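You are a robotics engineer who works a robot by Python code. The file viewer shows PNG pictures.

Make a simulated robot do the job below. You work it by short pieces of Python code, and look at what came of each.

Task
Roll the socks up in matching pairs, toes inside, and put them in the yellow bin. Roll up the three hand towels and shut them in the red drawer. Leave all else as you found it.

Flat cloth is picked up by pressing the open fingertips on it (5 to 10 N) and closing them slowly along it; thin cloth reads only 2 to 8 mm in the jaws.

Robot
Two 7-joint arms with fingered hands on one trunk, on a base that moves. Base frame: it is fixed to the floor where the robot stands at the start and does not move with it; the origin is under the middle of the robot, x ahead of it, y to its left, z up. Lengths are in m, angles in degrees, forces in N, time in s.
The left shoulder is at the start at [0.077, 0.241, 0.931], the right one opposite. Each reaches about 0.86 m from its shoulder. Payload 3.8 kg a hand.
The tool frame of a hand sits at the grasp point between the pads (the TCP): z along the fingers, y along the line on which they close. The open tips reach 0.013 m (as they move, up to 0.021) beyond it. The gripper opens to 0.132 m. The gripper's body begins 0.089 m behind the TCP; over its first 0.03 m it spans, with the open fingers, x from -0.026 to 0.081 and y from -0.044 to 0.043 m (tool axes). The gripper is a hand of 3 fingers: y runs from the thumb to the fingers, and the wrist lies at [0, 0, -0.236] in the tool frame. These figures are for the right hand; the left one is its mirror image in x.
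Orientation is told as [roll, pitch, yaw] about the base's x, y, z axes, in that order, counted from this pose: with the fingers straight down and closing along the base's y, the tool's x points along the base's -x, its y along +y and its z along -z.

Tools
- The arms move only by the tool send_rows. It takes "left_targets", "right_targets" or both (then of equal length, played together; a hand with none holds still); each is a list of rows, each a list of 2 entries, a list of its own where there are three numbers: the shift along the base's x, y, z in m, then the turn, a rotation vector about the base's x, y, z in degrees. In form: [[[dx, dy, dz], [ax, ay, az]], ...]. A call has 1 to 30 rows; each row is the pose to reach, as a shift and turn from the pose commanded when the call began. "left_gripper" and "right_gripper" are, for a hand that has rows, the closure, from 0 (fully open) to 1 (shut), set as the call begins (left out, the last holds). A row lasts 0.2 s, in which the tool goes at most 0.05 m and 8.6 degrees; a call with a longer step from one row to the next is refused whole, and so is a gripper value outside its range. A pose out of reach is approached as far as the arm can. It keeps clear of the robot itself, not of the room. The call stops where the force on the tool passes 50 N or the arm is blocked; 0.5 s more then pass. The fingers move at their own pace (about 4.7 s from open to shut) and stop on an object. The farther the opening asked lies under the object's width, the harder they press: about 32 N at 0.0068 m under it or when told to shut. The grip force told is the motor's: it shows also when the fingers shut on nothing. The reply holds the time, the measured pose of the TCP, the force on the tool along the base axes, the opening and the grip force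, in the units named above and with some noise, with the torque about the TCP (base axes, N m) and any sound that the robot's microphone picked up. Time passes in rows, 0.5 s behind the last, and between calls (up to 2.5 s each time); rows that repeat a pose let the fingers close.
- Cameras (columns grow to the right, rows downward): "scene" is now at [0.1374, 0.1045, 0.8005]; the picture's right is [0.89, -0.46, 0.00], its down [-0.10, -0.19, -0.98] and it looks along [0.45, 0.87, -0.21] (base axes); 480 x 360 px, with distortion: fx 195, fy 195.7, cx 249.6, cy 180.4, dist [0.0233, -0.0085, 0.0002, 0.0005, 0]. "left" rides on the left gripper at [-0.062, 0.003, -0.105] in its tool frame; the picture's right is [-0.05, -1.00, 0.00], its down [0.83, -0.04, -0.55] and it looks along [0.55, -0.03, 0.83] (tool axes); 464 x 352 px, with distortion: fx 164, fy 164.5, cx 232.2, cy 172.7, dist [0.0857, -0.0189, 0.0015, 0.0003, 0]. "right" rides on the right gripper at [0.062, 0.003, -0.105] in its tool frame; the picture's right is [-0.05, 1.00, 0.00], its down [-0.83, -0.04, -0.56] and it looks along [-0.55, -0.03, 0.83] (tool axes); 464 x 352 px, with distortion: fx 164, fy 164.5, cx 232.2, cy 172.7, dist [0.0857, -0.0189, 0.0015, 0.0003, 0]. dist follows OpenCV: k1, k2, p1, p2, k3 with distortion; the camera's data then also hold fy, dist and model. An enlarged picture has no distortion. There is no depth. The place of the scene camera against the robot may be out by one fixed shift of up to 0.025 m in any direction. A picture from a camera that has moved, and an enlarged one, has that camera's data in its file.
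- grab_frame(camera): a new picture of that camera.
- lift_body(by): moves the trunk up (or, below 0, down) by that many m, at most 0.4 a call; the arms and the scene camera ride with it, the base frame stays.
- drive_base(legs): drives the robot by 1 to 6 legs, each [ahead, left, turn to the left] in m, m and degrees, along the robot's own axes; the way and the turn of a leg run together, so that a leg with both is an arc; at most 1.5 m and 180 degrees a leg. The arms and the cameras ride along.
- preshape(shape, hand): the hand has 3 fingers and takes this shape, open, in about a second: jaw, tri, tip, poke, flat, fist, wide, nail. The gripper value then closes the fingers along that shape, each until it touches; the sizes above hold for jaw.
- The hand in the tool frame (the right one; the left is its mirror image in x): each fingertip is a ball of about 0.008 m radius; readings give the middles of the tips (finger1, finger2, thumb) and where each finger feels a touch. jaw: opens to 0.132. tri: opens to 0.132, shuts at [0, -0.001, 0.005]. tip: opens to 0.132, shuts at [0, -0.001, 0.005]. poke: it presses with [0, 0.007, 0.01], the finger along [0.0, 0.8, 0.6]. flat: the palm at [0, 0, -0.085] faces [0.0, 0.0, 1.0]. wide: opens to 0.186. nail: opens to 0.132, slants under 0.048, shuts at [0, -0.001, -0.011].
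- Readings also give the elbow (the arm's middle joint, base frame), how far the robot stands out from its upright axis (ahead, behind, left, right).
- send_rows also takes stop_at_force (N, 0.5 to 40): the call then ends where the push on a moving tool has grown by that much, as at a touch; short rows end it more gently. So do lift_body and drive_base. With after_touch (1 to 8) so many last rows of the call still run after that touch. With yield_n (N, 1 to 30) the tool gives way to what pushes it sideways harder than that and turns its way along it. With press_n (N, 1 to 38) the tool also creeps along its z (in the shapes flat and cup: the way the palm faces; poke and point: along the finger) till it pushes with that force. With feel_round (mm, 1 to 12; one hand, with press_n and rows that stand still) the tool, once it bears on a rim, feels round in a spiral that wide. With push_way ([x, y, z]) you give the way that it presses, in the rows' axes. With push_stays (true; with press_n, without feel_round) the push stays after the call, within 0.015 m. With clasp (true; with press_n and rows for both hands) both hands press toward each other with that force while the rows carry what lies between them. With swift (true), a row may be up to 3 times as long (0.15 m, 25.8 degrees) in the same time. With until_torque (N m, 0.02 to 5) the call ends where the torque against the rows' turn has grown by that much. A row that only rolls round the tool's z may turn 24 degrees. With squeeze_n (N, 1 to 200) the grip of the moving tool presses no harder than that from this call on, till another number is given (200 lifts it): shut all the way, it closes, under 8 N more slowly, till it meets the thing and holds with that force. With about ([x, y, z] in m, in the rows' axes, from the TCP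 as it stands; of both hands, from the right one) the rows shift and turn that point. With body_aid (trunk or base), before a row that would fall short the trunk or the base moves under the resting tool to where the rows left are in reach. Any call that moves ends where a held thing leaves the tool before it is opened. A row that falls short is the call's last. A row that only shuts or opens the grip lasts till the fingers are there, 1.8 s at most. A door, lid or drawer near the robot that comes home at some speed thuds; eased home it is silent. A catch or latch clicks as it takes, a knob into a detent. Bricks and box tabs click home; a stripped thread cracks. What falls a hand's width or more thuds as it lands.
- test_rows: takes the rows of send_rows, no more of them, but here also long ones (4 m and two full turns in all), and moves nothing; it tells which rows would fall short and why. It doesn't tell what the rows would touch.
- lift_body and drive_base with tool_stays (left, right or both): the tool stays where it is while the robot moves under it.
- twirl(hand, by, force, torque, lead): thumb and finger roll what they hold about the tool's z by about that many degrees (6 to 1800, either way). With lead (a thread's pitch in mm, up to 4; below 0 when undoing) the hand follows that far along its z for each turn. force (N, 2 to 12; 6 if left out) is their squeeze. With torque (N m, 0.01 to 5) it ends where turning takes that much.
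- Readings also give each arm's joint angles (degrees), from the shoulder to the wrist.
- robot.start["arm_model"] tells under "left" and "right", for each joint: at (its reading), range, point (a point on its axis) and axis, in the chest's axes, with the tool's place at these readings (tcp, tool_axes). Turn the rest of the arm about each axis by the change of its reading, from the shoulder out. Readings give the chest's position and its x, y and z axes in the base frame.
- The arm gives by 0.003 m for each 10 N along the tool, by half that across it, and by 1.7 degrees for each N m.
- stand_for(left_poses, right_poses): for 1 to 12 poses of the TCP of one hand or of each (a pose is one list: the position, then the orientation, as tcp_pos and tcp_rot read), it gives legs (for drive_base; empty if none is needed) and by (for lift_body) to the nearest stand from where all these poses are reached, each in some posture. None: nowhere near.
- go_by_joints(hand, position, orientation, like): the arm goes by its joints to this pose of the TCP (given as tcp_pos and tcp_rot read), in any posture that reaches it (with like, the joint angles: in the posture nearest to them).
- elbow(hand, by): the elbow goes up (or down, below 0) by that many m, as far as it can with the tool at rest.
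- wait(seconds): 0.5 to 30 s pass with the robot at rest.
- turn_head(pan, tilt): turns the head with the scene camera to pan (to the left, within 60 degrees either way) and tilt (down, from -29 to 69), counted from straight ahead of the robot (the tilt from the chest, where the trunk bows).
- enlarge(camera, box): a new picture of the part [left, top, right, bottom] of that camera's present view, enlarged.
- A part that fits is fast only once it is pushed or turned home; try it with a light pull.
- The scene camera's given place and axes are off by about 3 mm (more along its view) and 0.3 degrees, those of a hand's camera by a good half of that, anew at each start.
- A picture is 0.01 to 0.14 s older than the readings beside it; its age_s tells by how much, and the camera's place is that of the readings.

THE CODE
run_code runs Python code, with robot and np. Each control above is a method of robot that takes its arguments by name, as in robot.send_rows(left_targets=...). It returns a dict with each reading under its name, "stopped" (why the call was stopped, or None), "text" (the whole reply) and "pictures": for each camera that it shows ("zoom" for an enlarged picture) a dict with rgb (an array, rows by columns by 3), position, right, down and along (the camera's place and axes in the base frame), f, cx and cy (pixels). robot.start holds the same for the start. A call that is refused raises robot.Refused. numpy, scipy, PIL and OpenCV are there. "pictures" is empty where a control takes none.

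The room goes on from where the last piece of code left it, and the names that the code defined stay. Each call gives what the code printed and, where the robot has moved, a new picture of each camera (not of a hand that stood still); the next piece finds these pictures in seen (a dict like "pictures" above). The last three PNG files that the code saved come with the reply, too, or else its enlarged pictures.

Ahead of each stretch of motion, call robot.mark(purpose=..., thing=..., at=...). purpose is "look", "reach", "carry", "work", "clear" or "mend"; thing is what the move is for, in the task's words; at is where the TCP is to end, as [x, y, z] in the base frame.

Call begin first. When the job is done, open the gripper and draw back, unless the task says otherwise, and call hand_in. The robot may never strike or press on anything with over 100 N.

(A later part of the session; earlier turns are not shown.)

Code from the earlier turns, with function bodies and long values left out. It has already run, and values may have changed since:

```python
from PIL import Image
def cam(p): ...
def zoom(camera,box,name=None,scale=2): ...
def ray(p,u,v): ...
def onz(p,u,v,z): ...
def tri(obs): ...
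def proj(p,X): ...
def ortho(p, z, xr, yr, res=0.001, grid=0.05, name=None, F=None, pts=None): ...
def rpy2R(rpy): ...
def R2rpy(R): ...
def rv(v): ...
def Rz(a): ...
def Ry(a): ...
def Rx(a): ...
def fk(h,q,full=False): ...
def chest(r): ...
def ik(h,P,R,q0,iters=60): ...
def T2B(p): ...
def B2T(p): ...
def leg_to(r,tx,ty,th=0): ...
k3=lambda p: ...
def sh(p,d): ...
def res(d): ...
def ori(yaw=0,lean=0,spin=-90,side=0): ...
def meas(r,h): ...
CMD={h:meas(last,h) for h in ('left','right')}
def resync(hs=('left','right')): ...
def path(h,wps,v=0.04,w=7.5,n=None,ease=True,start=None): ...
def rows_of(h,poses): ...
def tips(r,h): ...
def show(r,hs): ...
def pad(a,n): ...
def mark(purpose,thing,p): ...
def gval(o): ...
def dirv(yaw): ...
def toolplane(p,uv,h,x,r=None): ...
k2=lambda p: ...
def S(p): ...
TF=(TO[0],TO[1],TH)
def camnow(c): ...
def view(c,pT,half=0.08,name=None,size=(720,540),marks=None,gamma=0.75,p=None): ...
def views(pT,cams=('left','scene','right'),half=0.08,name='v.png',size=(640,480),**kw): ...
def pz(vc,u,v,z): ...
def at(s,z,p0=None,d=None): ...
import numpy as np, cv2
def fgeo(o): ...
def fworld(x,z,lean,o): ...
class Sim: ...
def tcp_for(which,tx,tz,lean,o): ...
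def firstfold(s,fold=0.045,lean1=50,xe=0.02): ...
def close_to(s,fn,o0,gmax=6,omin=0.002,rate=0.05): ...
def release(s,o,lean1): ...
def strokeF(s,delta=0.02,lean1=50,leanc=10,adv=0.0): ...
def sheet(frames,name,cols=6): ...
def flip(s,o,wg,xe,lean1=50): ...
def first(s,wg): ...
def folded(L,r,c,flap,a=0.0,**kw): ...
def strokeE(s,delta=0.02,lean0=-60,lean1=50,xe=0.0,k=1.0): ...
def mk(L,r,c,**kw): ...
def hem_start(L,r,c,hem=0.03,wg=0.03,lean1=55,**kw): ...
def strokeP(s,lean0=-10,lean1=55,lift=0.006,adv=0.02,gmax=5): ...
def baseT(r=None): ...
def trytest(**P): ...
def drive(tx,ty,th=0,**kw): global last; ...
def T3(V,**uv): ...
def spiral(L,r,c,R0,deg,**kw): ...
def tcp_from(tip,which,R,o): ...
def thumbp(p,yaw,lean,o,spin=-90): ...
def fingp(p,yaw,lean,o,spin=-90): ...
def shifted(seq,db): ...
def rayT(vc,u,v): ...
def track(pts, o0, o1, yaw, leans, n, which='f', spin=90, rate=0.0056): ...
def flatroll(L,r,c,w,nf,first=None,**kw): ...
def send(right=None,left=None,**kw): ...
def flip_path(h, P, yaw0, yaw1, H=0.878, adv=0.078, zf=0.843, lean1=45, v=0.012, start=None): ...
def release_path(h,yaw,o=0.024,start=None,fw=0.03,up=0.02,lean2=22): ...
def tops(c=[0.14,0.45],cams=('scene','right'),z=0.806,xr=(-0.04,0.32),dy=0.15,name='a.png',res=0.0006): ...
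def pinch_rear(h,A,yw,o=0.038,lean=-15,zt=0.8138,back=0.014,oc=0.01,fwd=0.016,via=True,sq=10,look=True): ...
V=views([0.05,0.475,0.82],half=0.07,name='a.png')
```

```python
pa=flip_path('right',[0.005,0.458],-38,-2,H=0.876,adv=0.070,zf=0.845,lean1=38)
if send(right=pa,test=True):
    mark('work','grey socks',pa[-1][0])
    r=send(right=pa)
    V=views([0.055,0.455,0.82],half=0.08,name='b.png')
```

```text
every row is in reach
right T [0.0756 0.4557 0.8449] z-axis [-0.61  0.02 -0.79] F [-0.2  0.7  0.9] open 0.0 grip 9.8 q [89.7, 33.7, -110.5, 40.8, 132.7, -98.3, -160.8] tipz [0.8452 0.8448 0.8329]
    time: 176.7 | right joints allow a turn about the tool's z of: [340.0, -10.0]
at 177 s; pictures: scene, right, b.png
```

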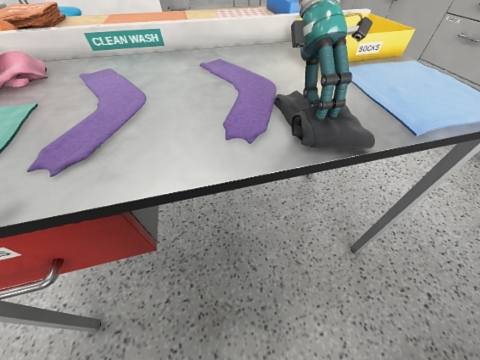

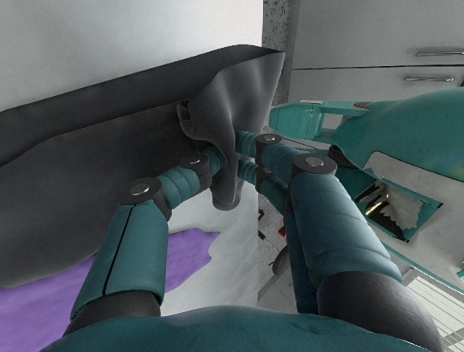

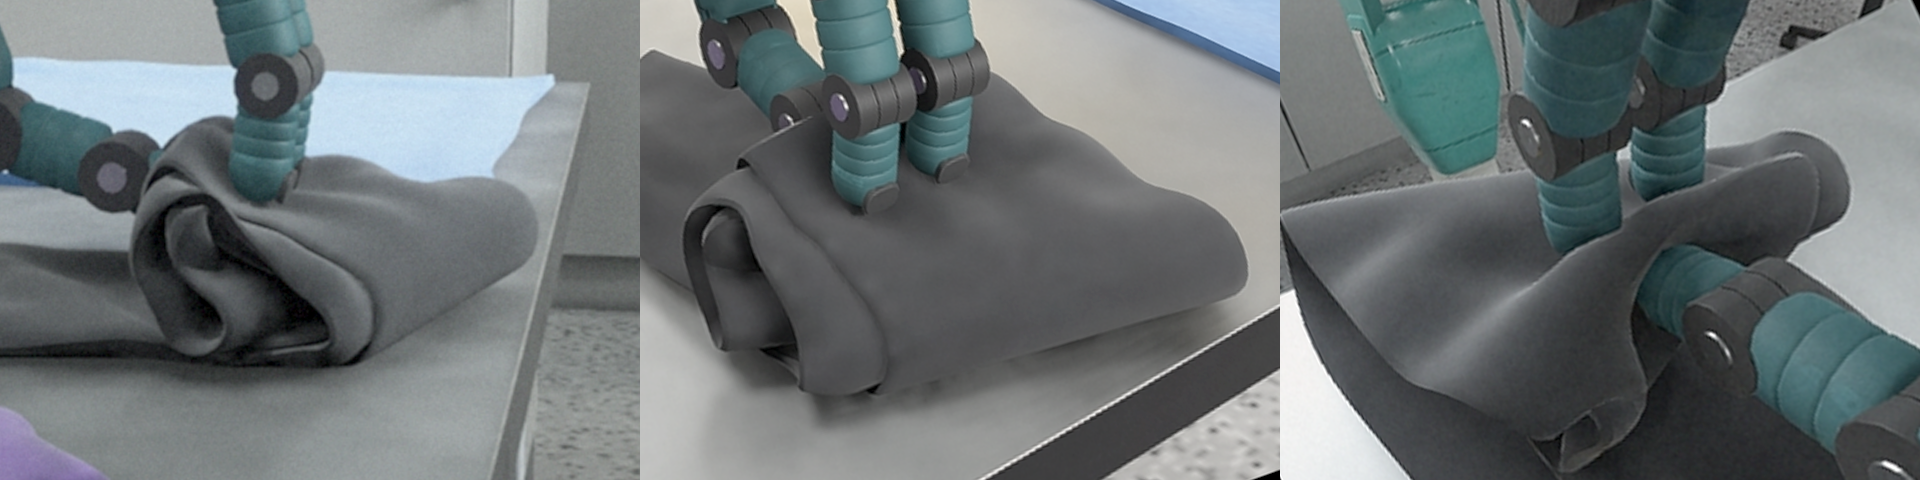

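```python
pa=path('right',[(np.array([0.098,0.455,0.841]),ori(-2,32,90))],v=0.008)
rp=release_path('right',-2,start=pa[-1],lean2=12,fw=0.028,up=0.025)
if send(right=pa+rp,test=True):
    r=send(right=pa,quiet=True)
    V=views([0.07,0.455,0.82],half=0.08,name='a.png')
    r=send(right=release_path('right',-2,lean2=12,fw=0.028,up=0.025),rg=gval(0.026))
    V=views([0.07,0.455,0.82],half=0.08,name='b.png')
```

```text
every row is in reach
right T [0.1263 0.4535 0.865 ] z-axis [-0.21  0.   -0.98] F [ 0.4  0.5 -0.1] open 0.0255 grip 0.0 q [100.2, 47.3, -113.9, 69.1, 123.0, -70.0, -148.0] tipz [0.8646 0.8649 0.8562]
    time: 179.9 | right joints allow a turn about the tool's z of: [330.0, -30.0]
at 180 s; pictures: scene, right, a.png, b.png
```

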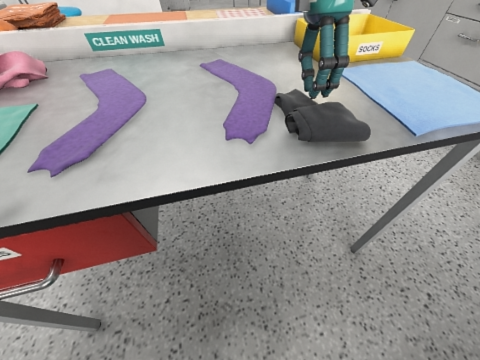

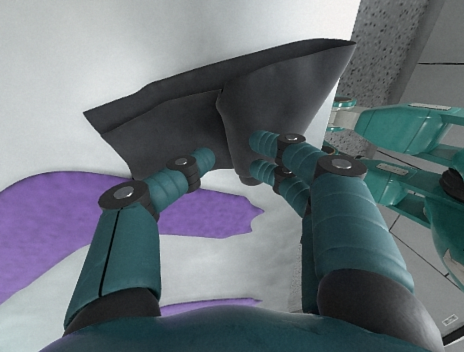

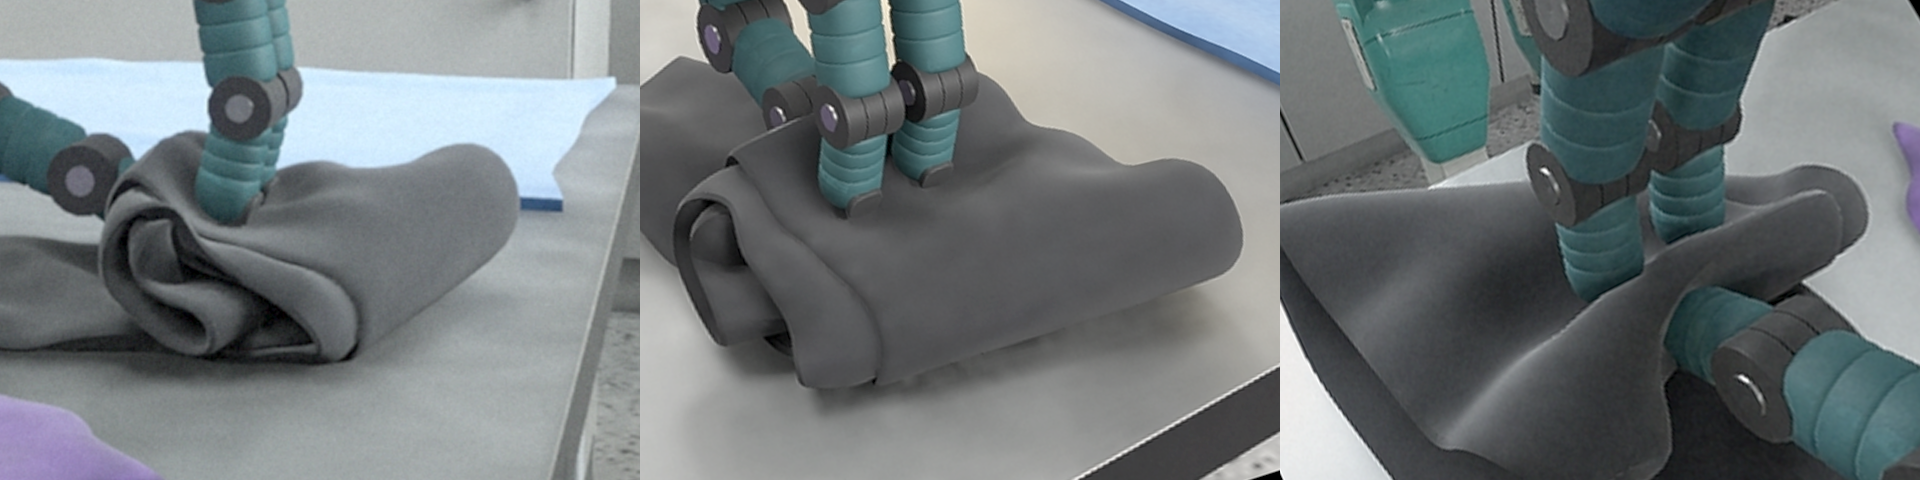

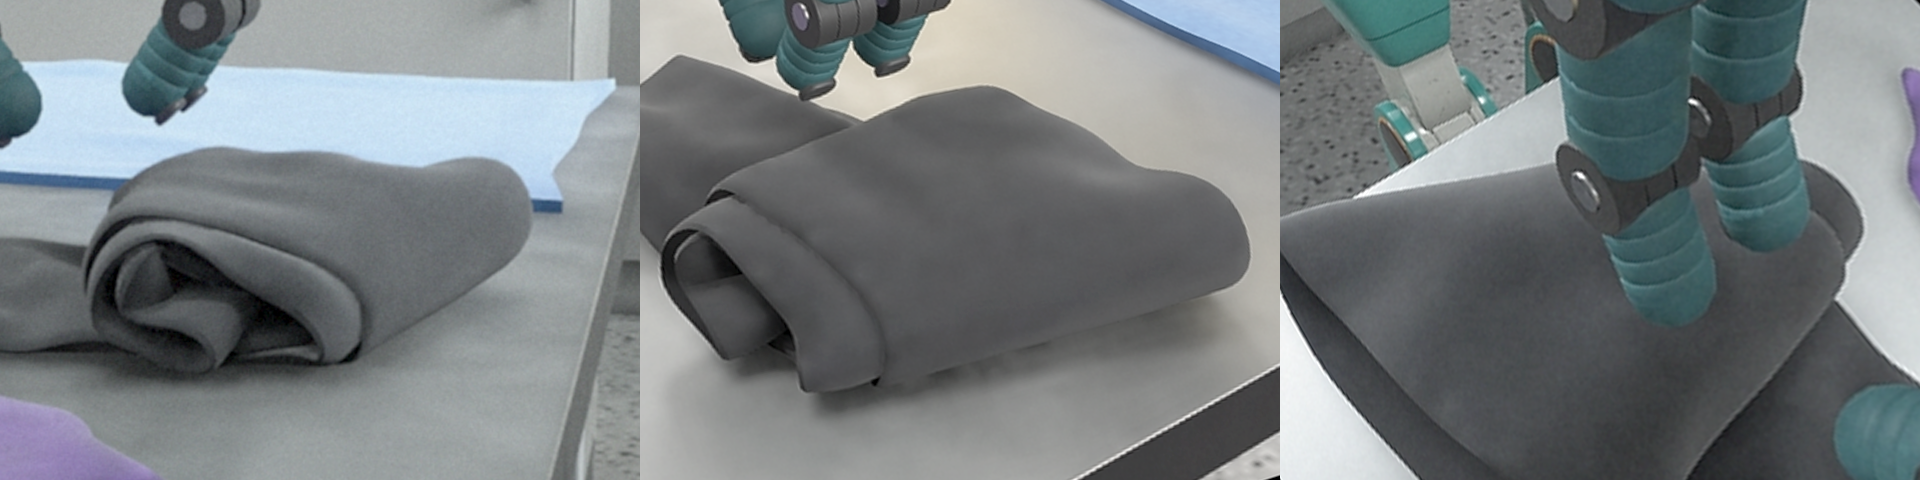

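```python
print('rear R',T3(V,left=(530,215),scene=(1249,255)))
print('rear L lower',T3(V,left=(360,335),scene=(884,360)))
print('front L',T3(V,left=(88,290),scene=(663,255)))
print('front R',T3(V,scene=(985,88),right=(1565,485)))
tops([0.12,0.44],xr=(-0.04,0.28))
```

```text
rear R (array([0.0223, 0.4008, 0.8171]), [0.0003, 0.0003])
rear L lower (array([0.0552, 0.4898, 0.806 ]), [0.0011, 0.0011])
front L (array([0.1133, 0.515 , 0.819 ]), [0.0007, 0.0007])
front R (array([0.1135, 0.4096, 0.8316]), [0.0008, 0.0008])
at 180 s; pictures: a.png
```

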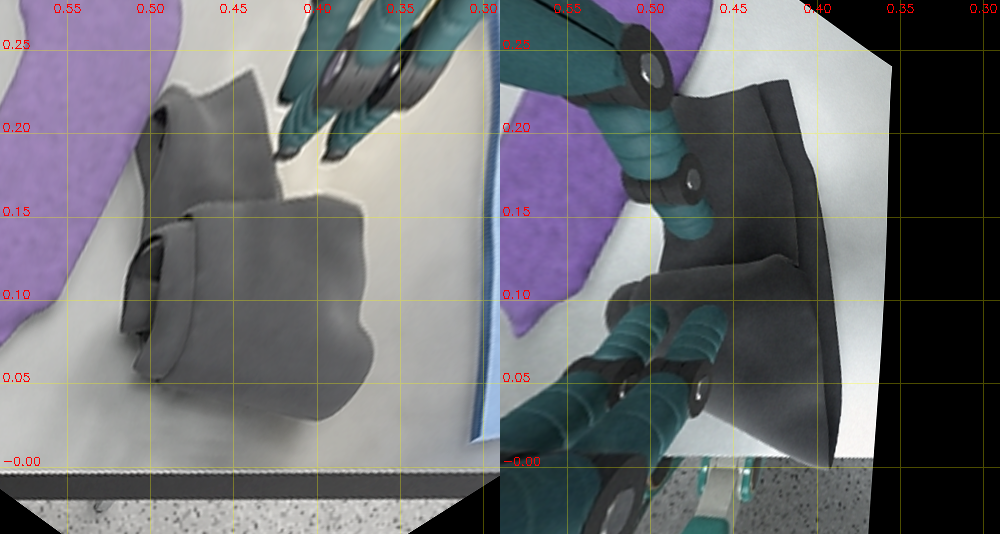

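```python
mark('work','grey socks',[0.055,0.45,0.825])
r=pinch_rear('right',[0.041,0.452],-10,o=0.044,lean=-18,oc=0.012,fwd=0.018)
V=views([0.065,0.45,0.82],half=0.075,name='a.png')
pa=flip_path('right',[0.02,0.455],-10,4,H=0.866,adv=0.072,zf=0.846,lean1=33)
if send(right=pa,test=True):
    mark('work','grey socks',pa[-1][0])
    r=send(right=pa)
    V=views([0.07,0.455,0.82],half=0.08,name='b.png')
```

```text
right T [0.0566 0.4496 0.8235] z-axis [ 0.31 -0.06 -0.95] F [-0.3  0.3  3.3] open 0.0009 grip 9.7 q [102.4, 60.7, -123.1, 116.9, 58.6, -46.9, -77.4] tipz [0.8151 0.8158 0.8246]
    time: 186.3 | right joints allow a turn about the tool's z of: [350.0, -110.0]
every row is in reach
right T [0.0924 0.4602 0.8455] z-axis [-0.54 -0.04 -0.84] F [-0.4  0.7  0.7] open 0.0007 grip 9.5 q [91.8, 33.3, -110.7, 43.1, 129.1, -94.7, -163.9] tipz [0.8427 0.8439 0.832 ]
    time: 189.3 | right joints allow a turn about the tool's z of: [340.0, -10.0]
at 189 s; pictures: scene, right, a.png, b.png
```

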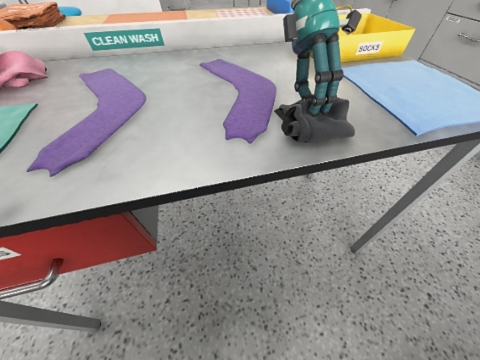

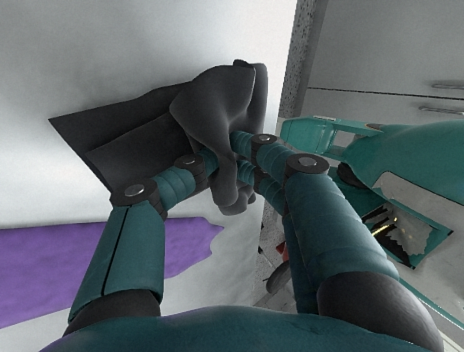

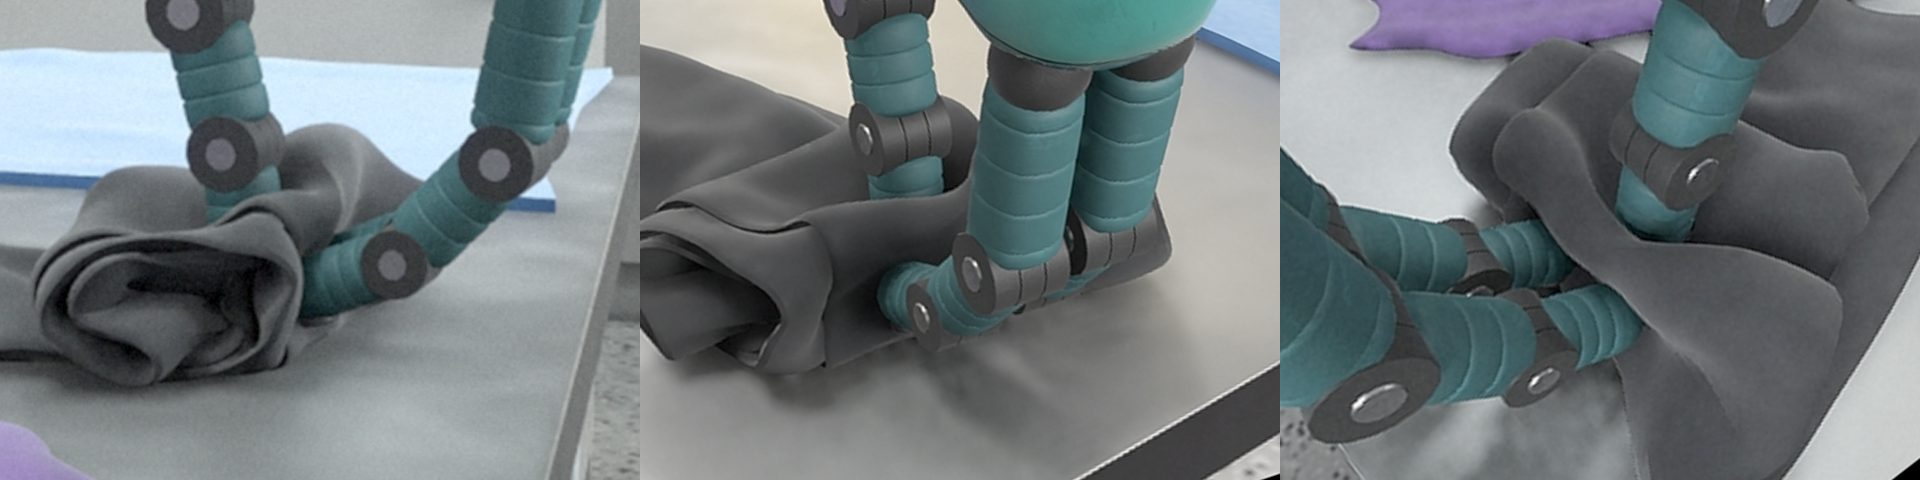

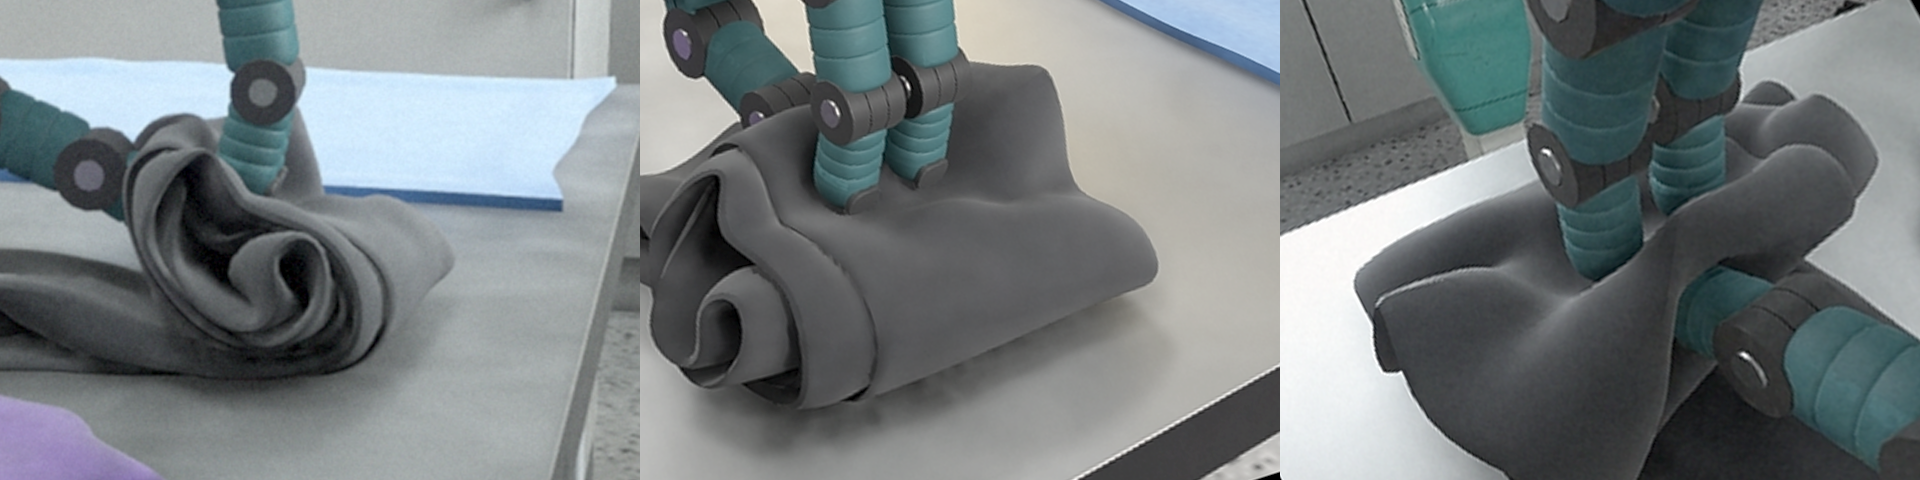

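```python
pa=path('right',[(np.array([0.108,0.461,0.841]),ori(4,28,90))],v=0.008)
r=send(right=pa,quiet=True)
r=send(right=release_path('right',4,lean2=8,fw=0.026,up=0.026),rg=gval(0.028))
V=views([0.085,0.46,0.82],half=0.08,name='b.png')
tops([0.12,0.45],xr=(-0.02,0.26))
```

```text
right T [0.1341 0.463  0.8665] z-axis [-0.14 -0.01 -0.99] F [-0.2  0.6  0. ] open 0.0267 grip 0.0 q [101.1, 48.0, -112.8, 72.8, 118.3, -66.6, -149.3] tipz [0.8632 0.8641 0.8595]
    time: 192.5 | right joints allow a turn about the tool's z of: [330.0, -20.0]
at 193 s; pictures: scene, right, b.png, a.png
```

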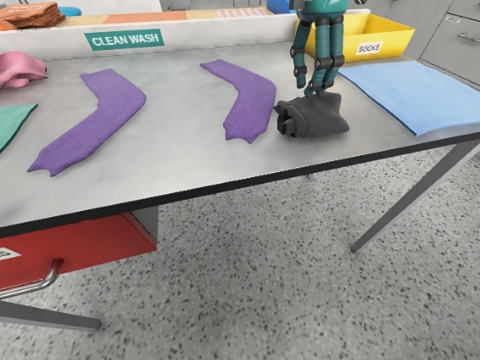

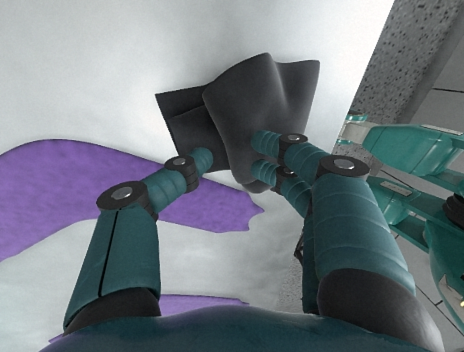

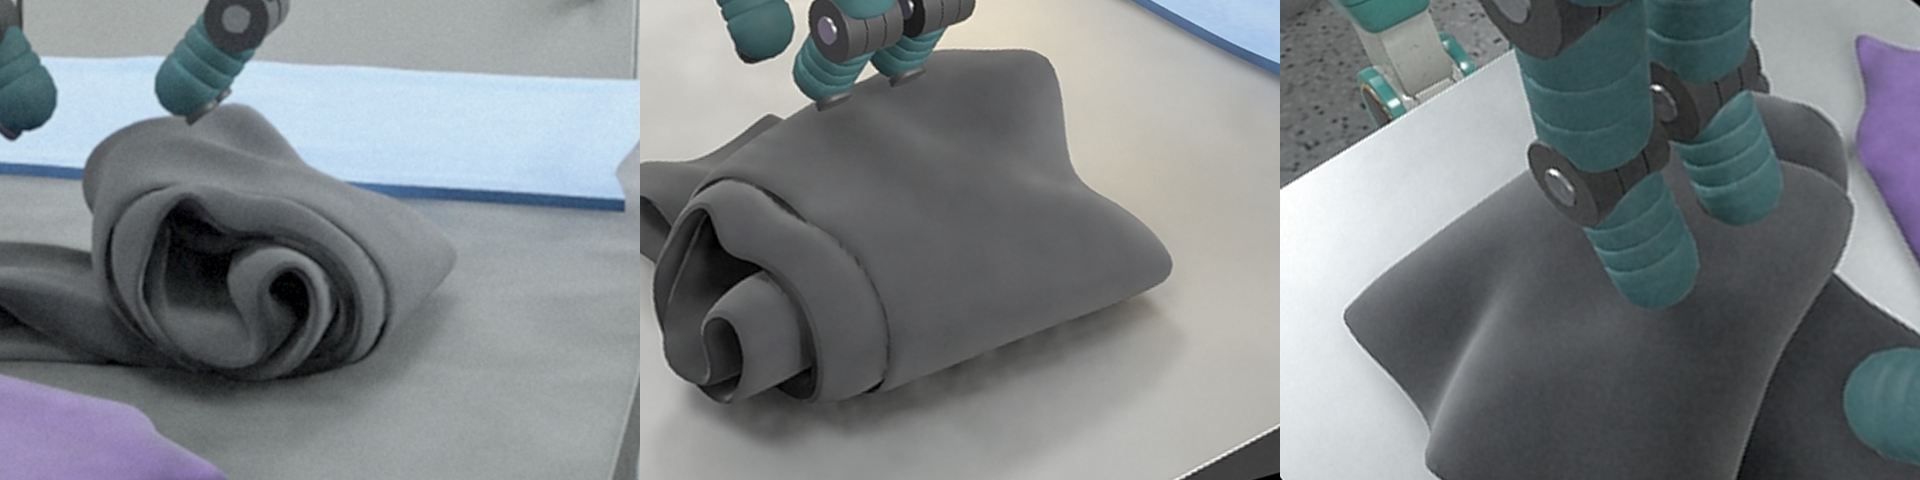

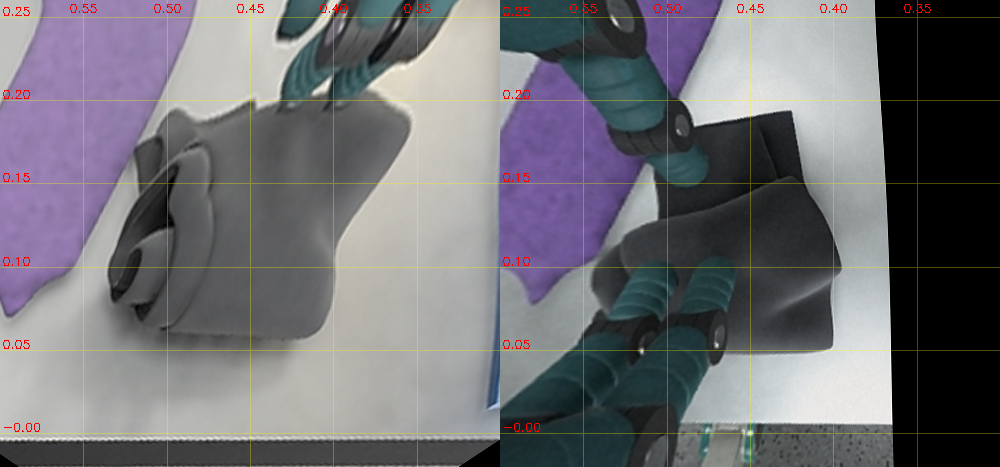

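```python
mark('work','grey socks',[0.07,0.46,0.825])
r=pinch_rear('right',[0.055,0.462],0,o=0.048,lean=-24,oc=0.012,fwd=0.02)
pa=flip_path('right',[0.012,0.46],0,4,H=0.874,adv=0.094,zf=0.843,lean1=29)
if send(right=pa,test=True):
    mark('work','grey socks',pa[-1][0])
    r=send(right=pa)
    V=views([0.08,0.465,0.82],half=0.08,name='a.png')
```

```text
right T [0.0721 0.4621 0.824 ] z-axis [ 0.41 -0.   -0.91] F [-0.7 -0.1  2.3] open 0.0039 grip 0.1 q [101.7, 60.7, -123.7, 118.1, 46.9, -44.9, -77.9] tipz [0.8143 0.8137 0.8286]
    time: 198.1 | right joints allow a turn about the tool's z of: [360.0, -120.0]
every row is in reach
right T [0.1062 0.4667 0.8432] z-axis [-0.48 -0.04 -0.88] F [-0.5  1.   1.7] open 0.0046 grip 10.3 q [92.3, 32.9, -111.0, 43.4, 128.4, -91.1, -163.0] tipz [0.8403 0.8412 0.8297]
    time: 202.0 | right joints allow a turn about the tool's z of: [340.0, -10.0]
at 202 s; pictures: scene, right, a.png
```

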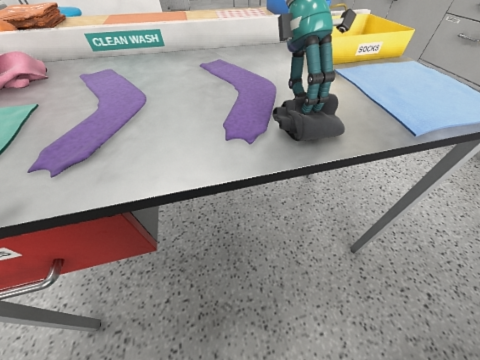

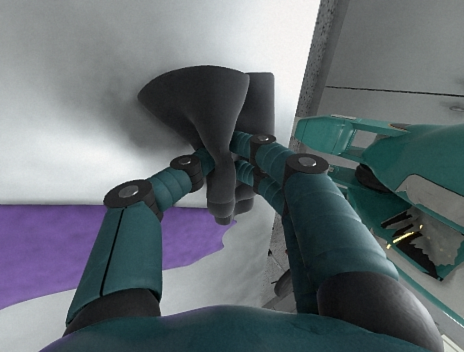

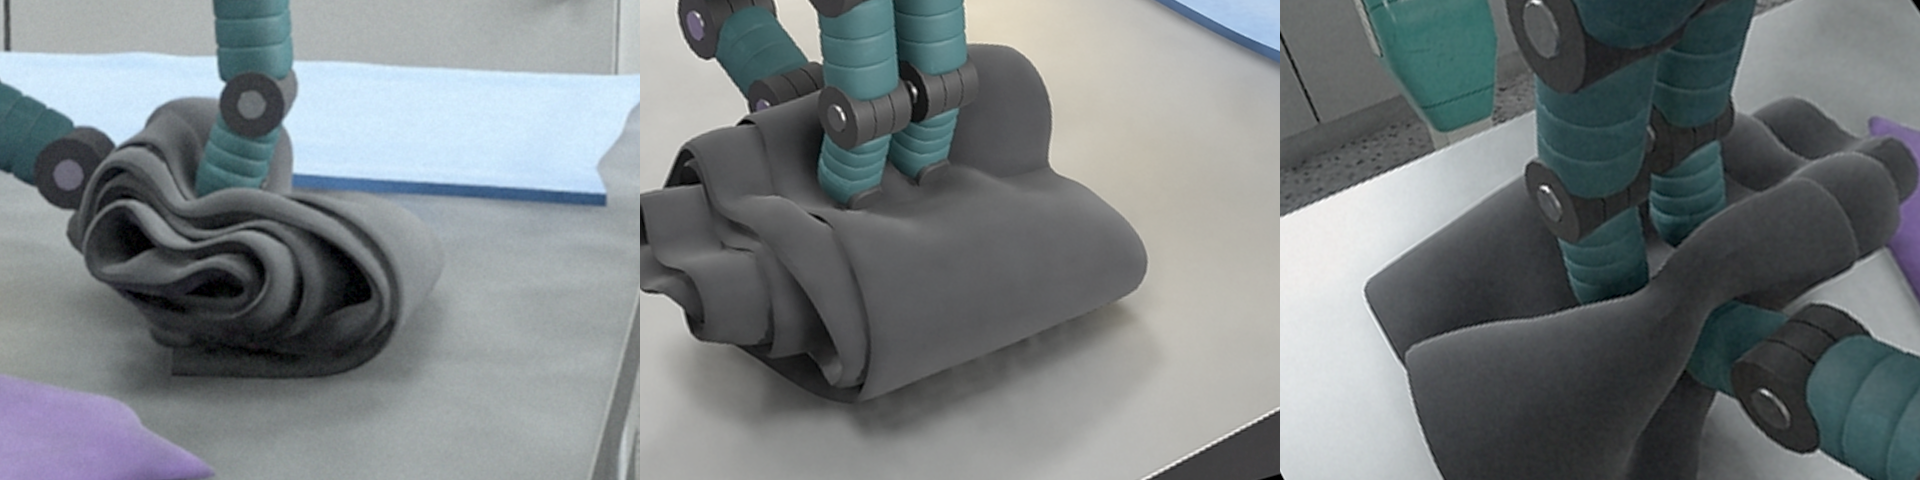

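```python
r=send(right=release_path('right',4,lean2=4,fw=0.022,up=0.04),rg=gval(0.034))
V=views([0.09,0.47,0.82],half=0.085,name='b.png')
tops([0.10,0.46],xr=(-0.02,0.22))
```

```text
right T [0.1277 0.4678 0.882 ] z-axis [-0.06 -0.   -1.  ] F [-0.1  0.3  0.2] open 0.0327 grip 0.0 q [106.0, 51.2, -116.5, 81.6, 116.7, -60.6, -144.2] tipz [0.8781 0.8788 0.8767]
    time: 204.5 | right joints allow a turn about the tool's z of: [330.0, -30.0]
at 204 s; pictures: scene, right, b.png, a.png
```

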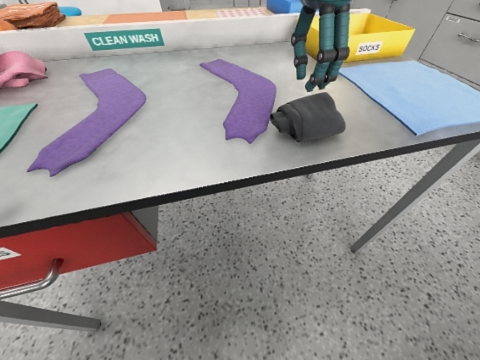

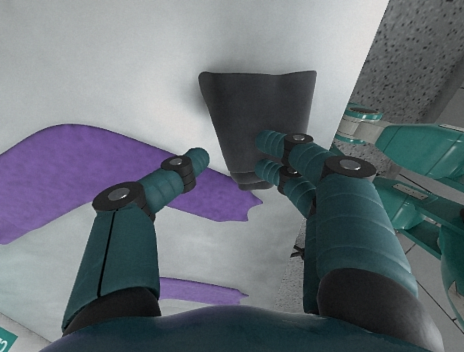

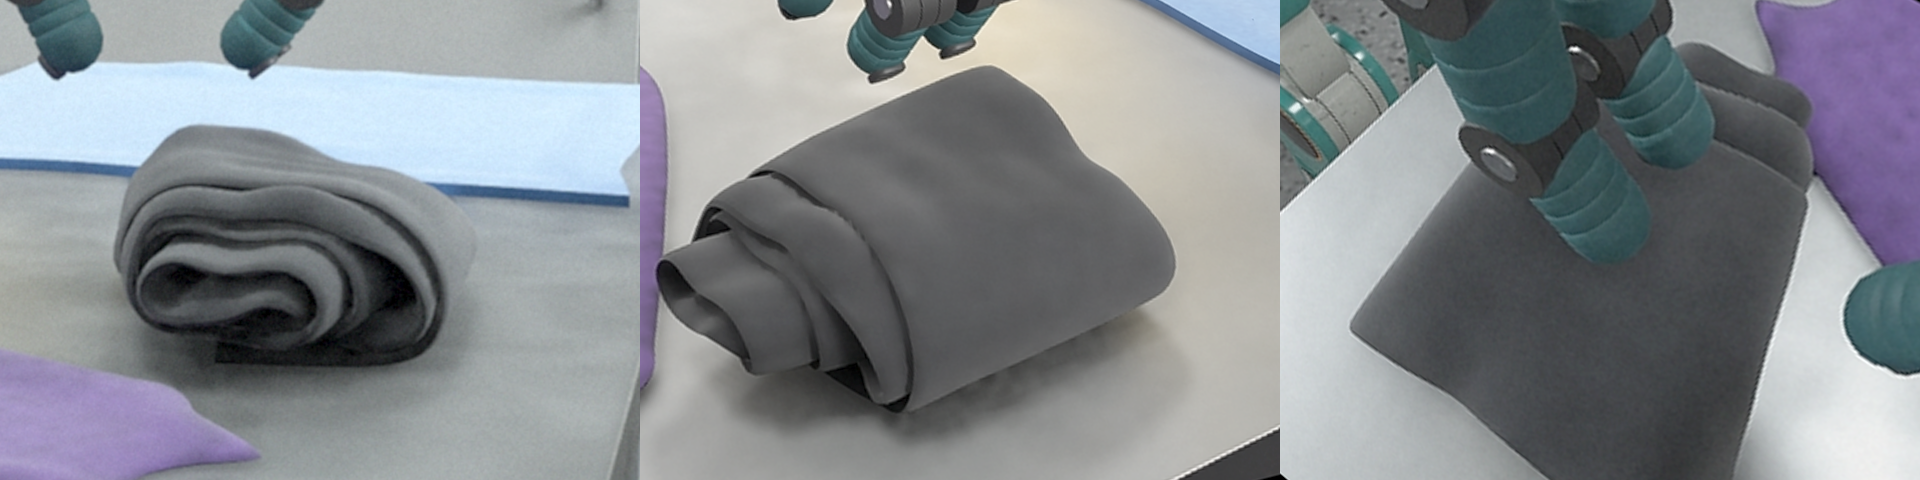

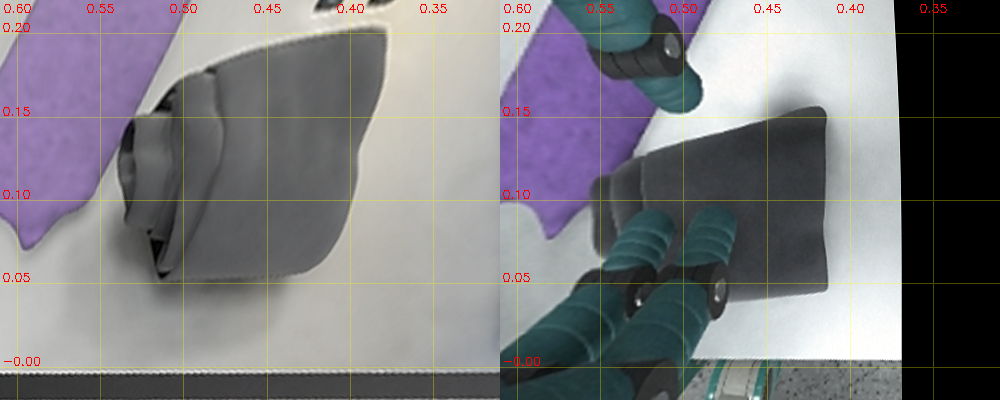

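```python
mark('reach','grey sock roll',[0.09,0.472,0.822])
A=np.array([0.048,0.472,0]);d=dirv(3)
pa=path('right',[fingp(at(-0.008,0.868,A,d),3,-4,0.092,90),fingp(at(-0.013,0.845,A,d),3,-6,0.092,90),fingp(at(-0.012,0.8135,A,d),3,-6,0.092,90)],n=12)
r=send(right=pa,rg=gval(0.092),quiet=True)
pb=track([at(-0.012,0.8135,A,d),at(0.025,0.814,A,d)],0.092,0.018,3,(-6,-10),14)
r=send(right=pb,rg=gval(0.018),squeeze_n=8)
V=views([0.09,0.47,0.83],half=0.085,name='a.png')
mark('carry','grey sock roll',[0.45,0.215,0.83])
p=CMD['right'][0]
r=send(right=path('right',[(p+[0.005,0,0.05],None),(p+[0.04,-0.04,0.14],ori(0,-20,90))],v=0.025))
V=views(CMD['right'][0],half=0.085,name='b.png')
```

```text
right T [0.0895 0.4736 0.8223] z-axis [ 0.18  0.   -0.98] F [-0.3  0.3  1.9] open 0.023 grip 7.9 q [105.2, 54.6, -124.0, 103.3, 84.6, -40.3, -111.4] tipz [0.8158 0.8154 0.8229]
    time: 210.7 | right joints allow a turn about the tool's z of: [290.0, -60.0]
right T [0.1295 0.4335 0.9617] z-axis [ 0.34 -0.01 -0.94] F [ 0.2  0.2 -0.4] open 0.0202 grip 7.8 q [119.1, 68.7, -122.2, 108.7, 88.2, -47.1, -116.8] tipz [0.9529 0.9539 0.9651]
    time: 212.8 | right joints allow a turn about the tool's z of: [290.0, -50.0]
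at 213 s; pictures: scene, right, a.png, b.png
```

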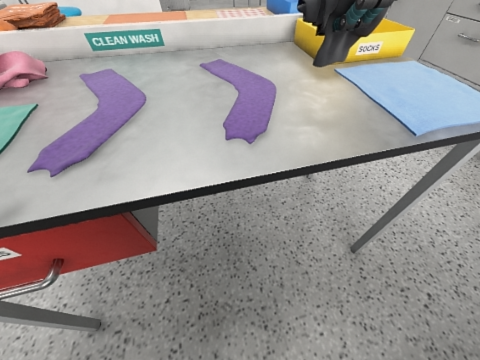

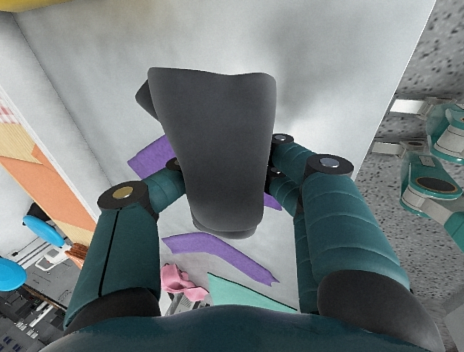

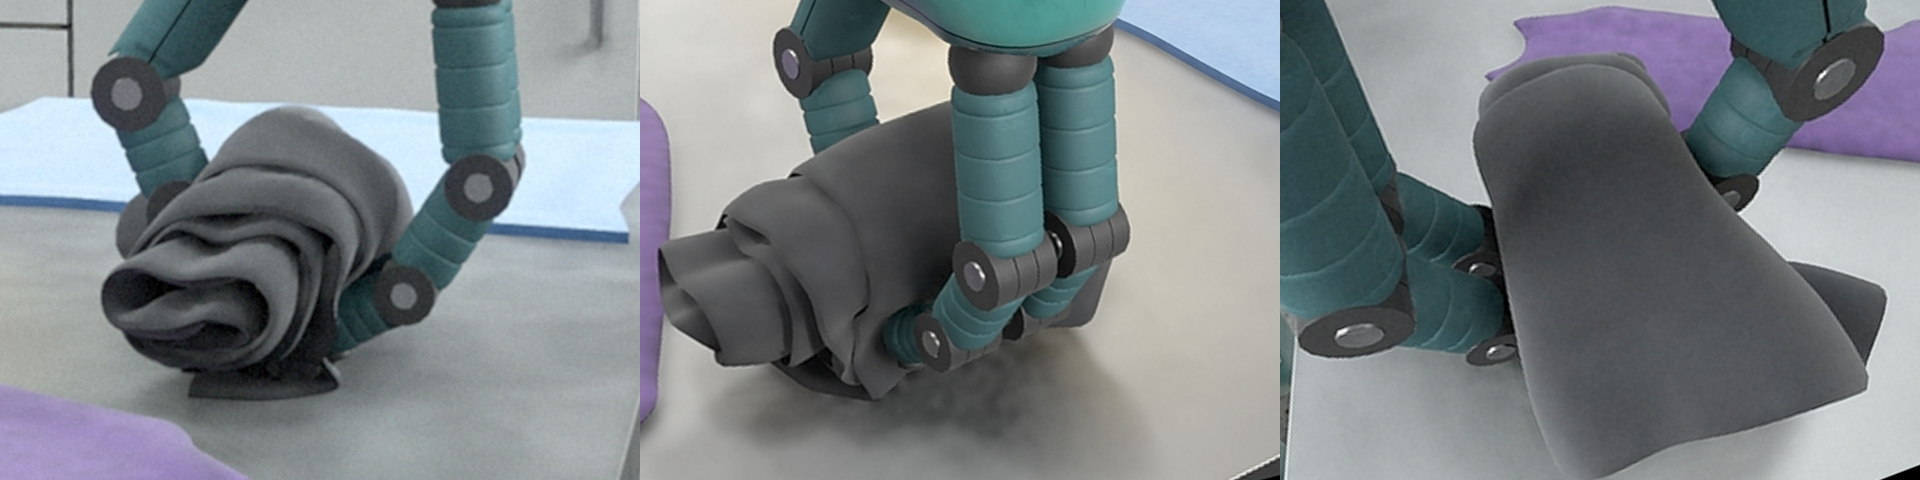

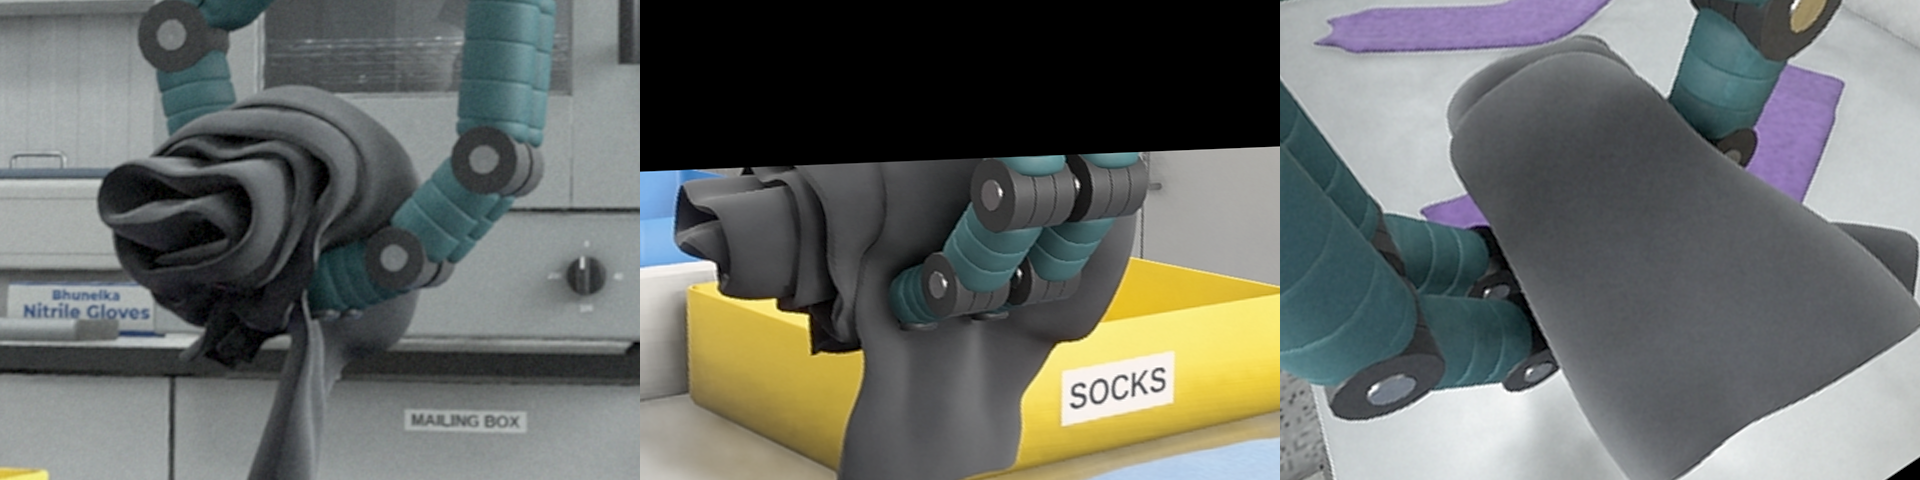

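```python
mark('carry','grey sock roll',[0.45,0.215,0.83])
drive(-0.225,0.595)
last=robot.turn_head(pan=-32,tilt=38)
vb=view('scene',[0.46,0.16,0.85],0.2,name='a.png',size=(1000,750),gamma=1.0)
vb2=view('right',[0.46,0.16,0.85],0.2,name='b.png',size=(1000,750),gamma=1.0)
```

```text
base [-0.228  0.594  0.   ] -0.1 None
at 217 s; pictures: scene, right, left, a.png, b.png
```

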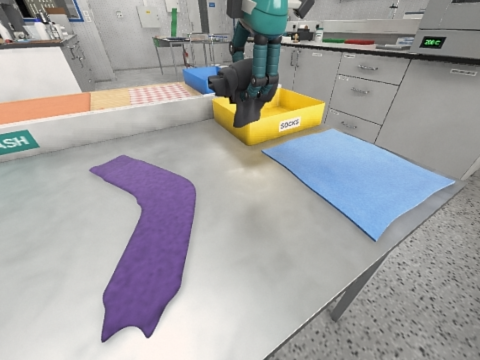

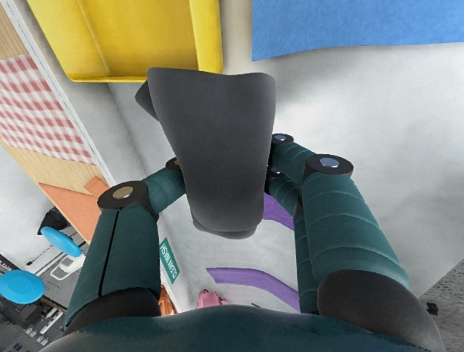

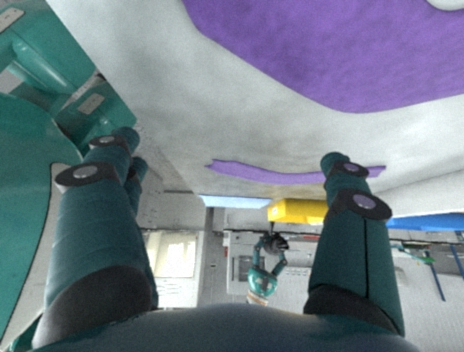

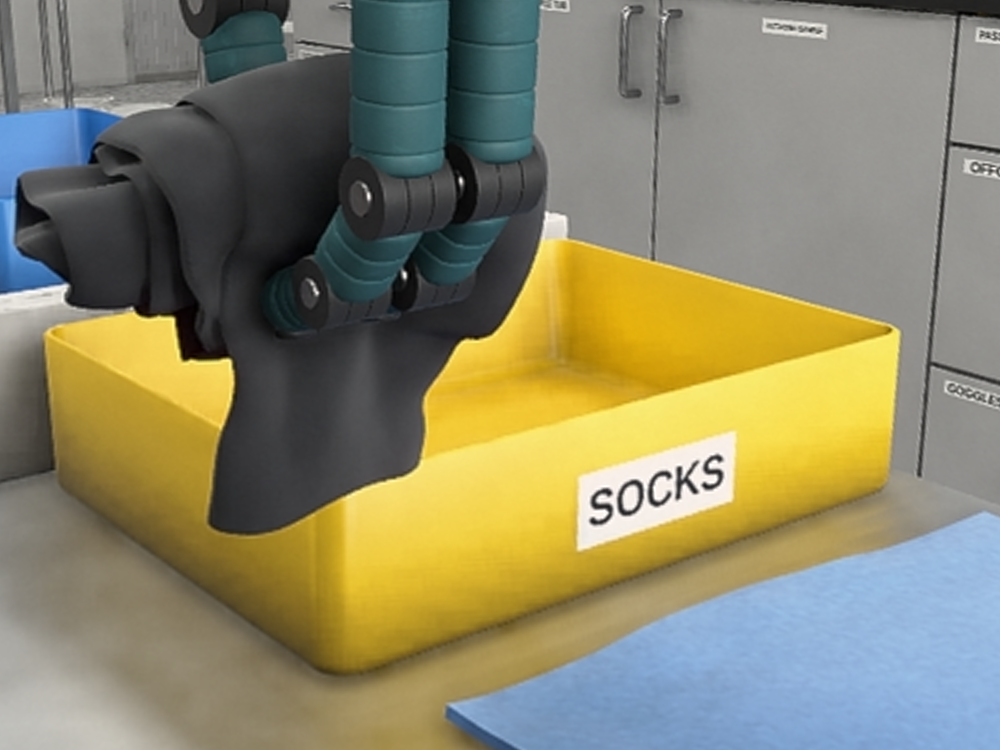

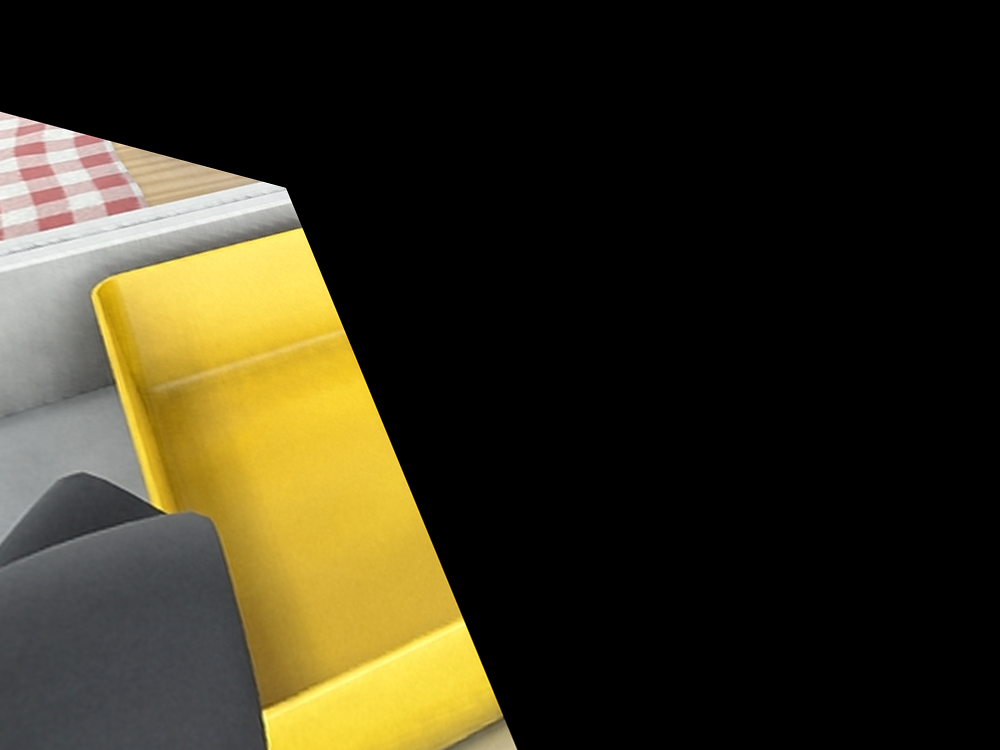

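```python
print('bottom near-left',pz(vb,338,680,0.8005),'near-right',pz(vb,890,488,0.8005),'far-left',pz(vb,55,482,0.8005))
X,e=tri([(vb,45,331),(vb2,93,283)]);print('rim far-left',B2T(X),e)
for z in (0.87,0.875,0.88):print(z,pz(vb,899,328,z),pz(vb,560,238,z),pz(vb,45,331,z),pz(vb2,265,712,z))
print(CMD['right'][0])
for ln in (-20,-28,-35):
    print(ln,trytest(right=[(np.array([0.38,0.27,0.99]),ori(0,ln,90)),(np.array([0.49,0.21,0.97]),ori(0,ln,90)),(np.array([0.49,0.21,0.87]),ori(0,ln,90)),(np.array([0.45,0.21,0.828]),ori(0,ln,90))]))
```

```text
bottom near-left [0.3641 0.299  0.8005] near-right [0.3637 0.0319 0.8005] far-left [0.5807 0.3    0.8005]
rim far-left [0.59367708 0.2923087  0.8601    ] [0.0016, 0.0016]
0.87 [0.3619 0.0365 0.87  ] [0.5682 0.0385 0.87  ] [0.565  0.3047 0.87  ] [0.3591 0.2822 0.87  ]
0.875 [0.3508 0.0509 0.875 ] [0.5512 0.0529 0.875 ] [0.548  0.3114 0.875 ] [0.3562 0.282  0.875 ]
0.88 [0.3397 0.0652 0.88  ] [0.5341 0.0672 0.88  ] [0.5311 0.3181 0.88  ] [0.3533 0.2819 0.88  ]
[0.28934589 0.33855516 0.9621    ]
-20 right hand would fall short: row 2, 3, 4 (row 2: joint 7 at its end (1 is at the shoulder); short by 0.025 m and 0.0 degrees; another posture of the a
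-28 OK
-35 OK
at 217 s; pictures: scene
```

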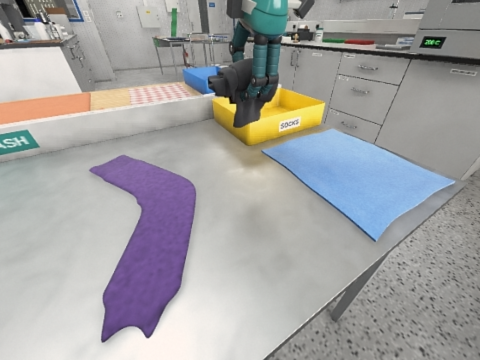

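```python
pa=path('right',[(np.array([0.37,0.275,0.985]),ori(0,-26,90)),(np.array([0.48,0.205,0.965]),ori(0,-30,90)),(np.array([0.503,0.20,0.90]),ori(0,-31,90))],v=0.03)
pb=path('right',[(np.array([0.495,0.20,0.868]),ori(0,-29,90)),(np.array([0.468,0.20,0.835]),ori(0,-24,90))],v=0.012,start=pa[-1])
if send(right=pa+pb,test=True):
    mark('carry','grey sock roll',[0.468,0.20,0.835])
    r=send(right=pa+pb);print(tips(r,'right'))
    V=views([0.47,0.21,0.83],cams=('scene','right'),half=0.1,name='a.png',size=(800,600))
```

```text
right hand would fall short: row 12, 13, 14, 15, 16, 17, 18, 19, 20 (row 12: joint 7 at its end (1 is at the shoulder); short by 0.013 m and 0.0 degrees; another posture of the arm reaches the last pose; with body_aid the robot looks for a place from which the rows are in reach)
right fingertips at the last pose, as now bent (base frame): [[0.941, 0.127, 0.825], [0.933, 0.15, 0.826], [0.968, 0.148, 0.84]]
at 217 s; pictures: scene
```

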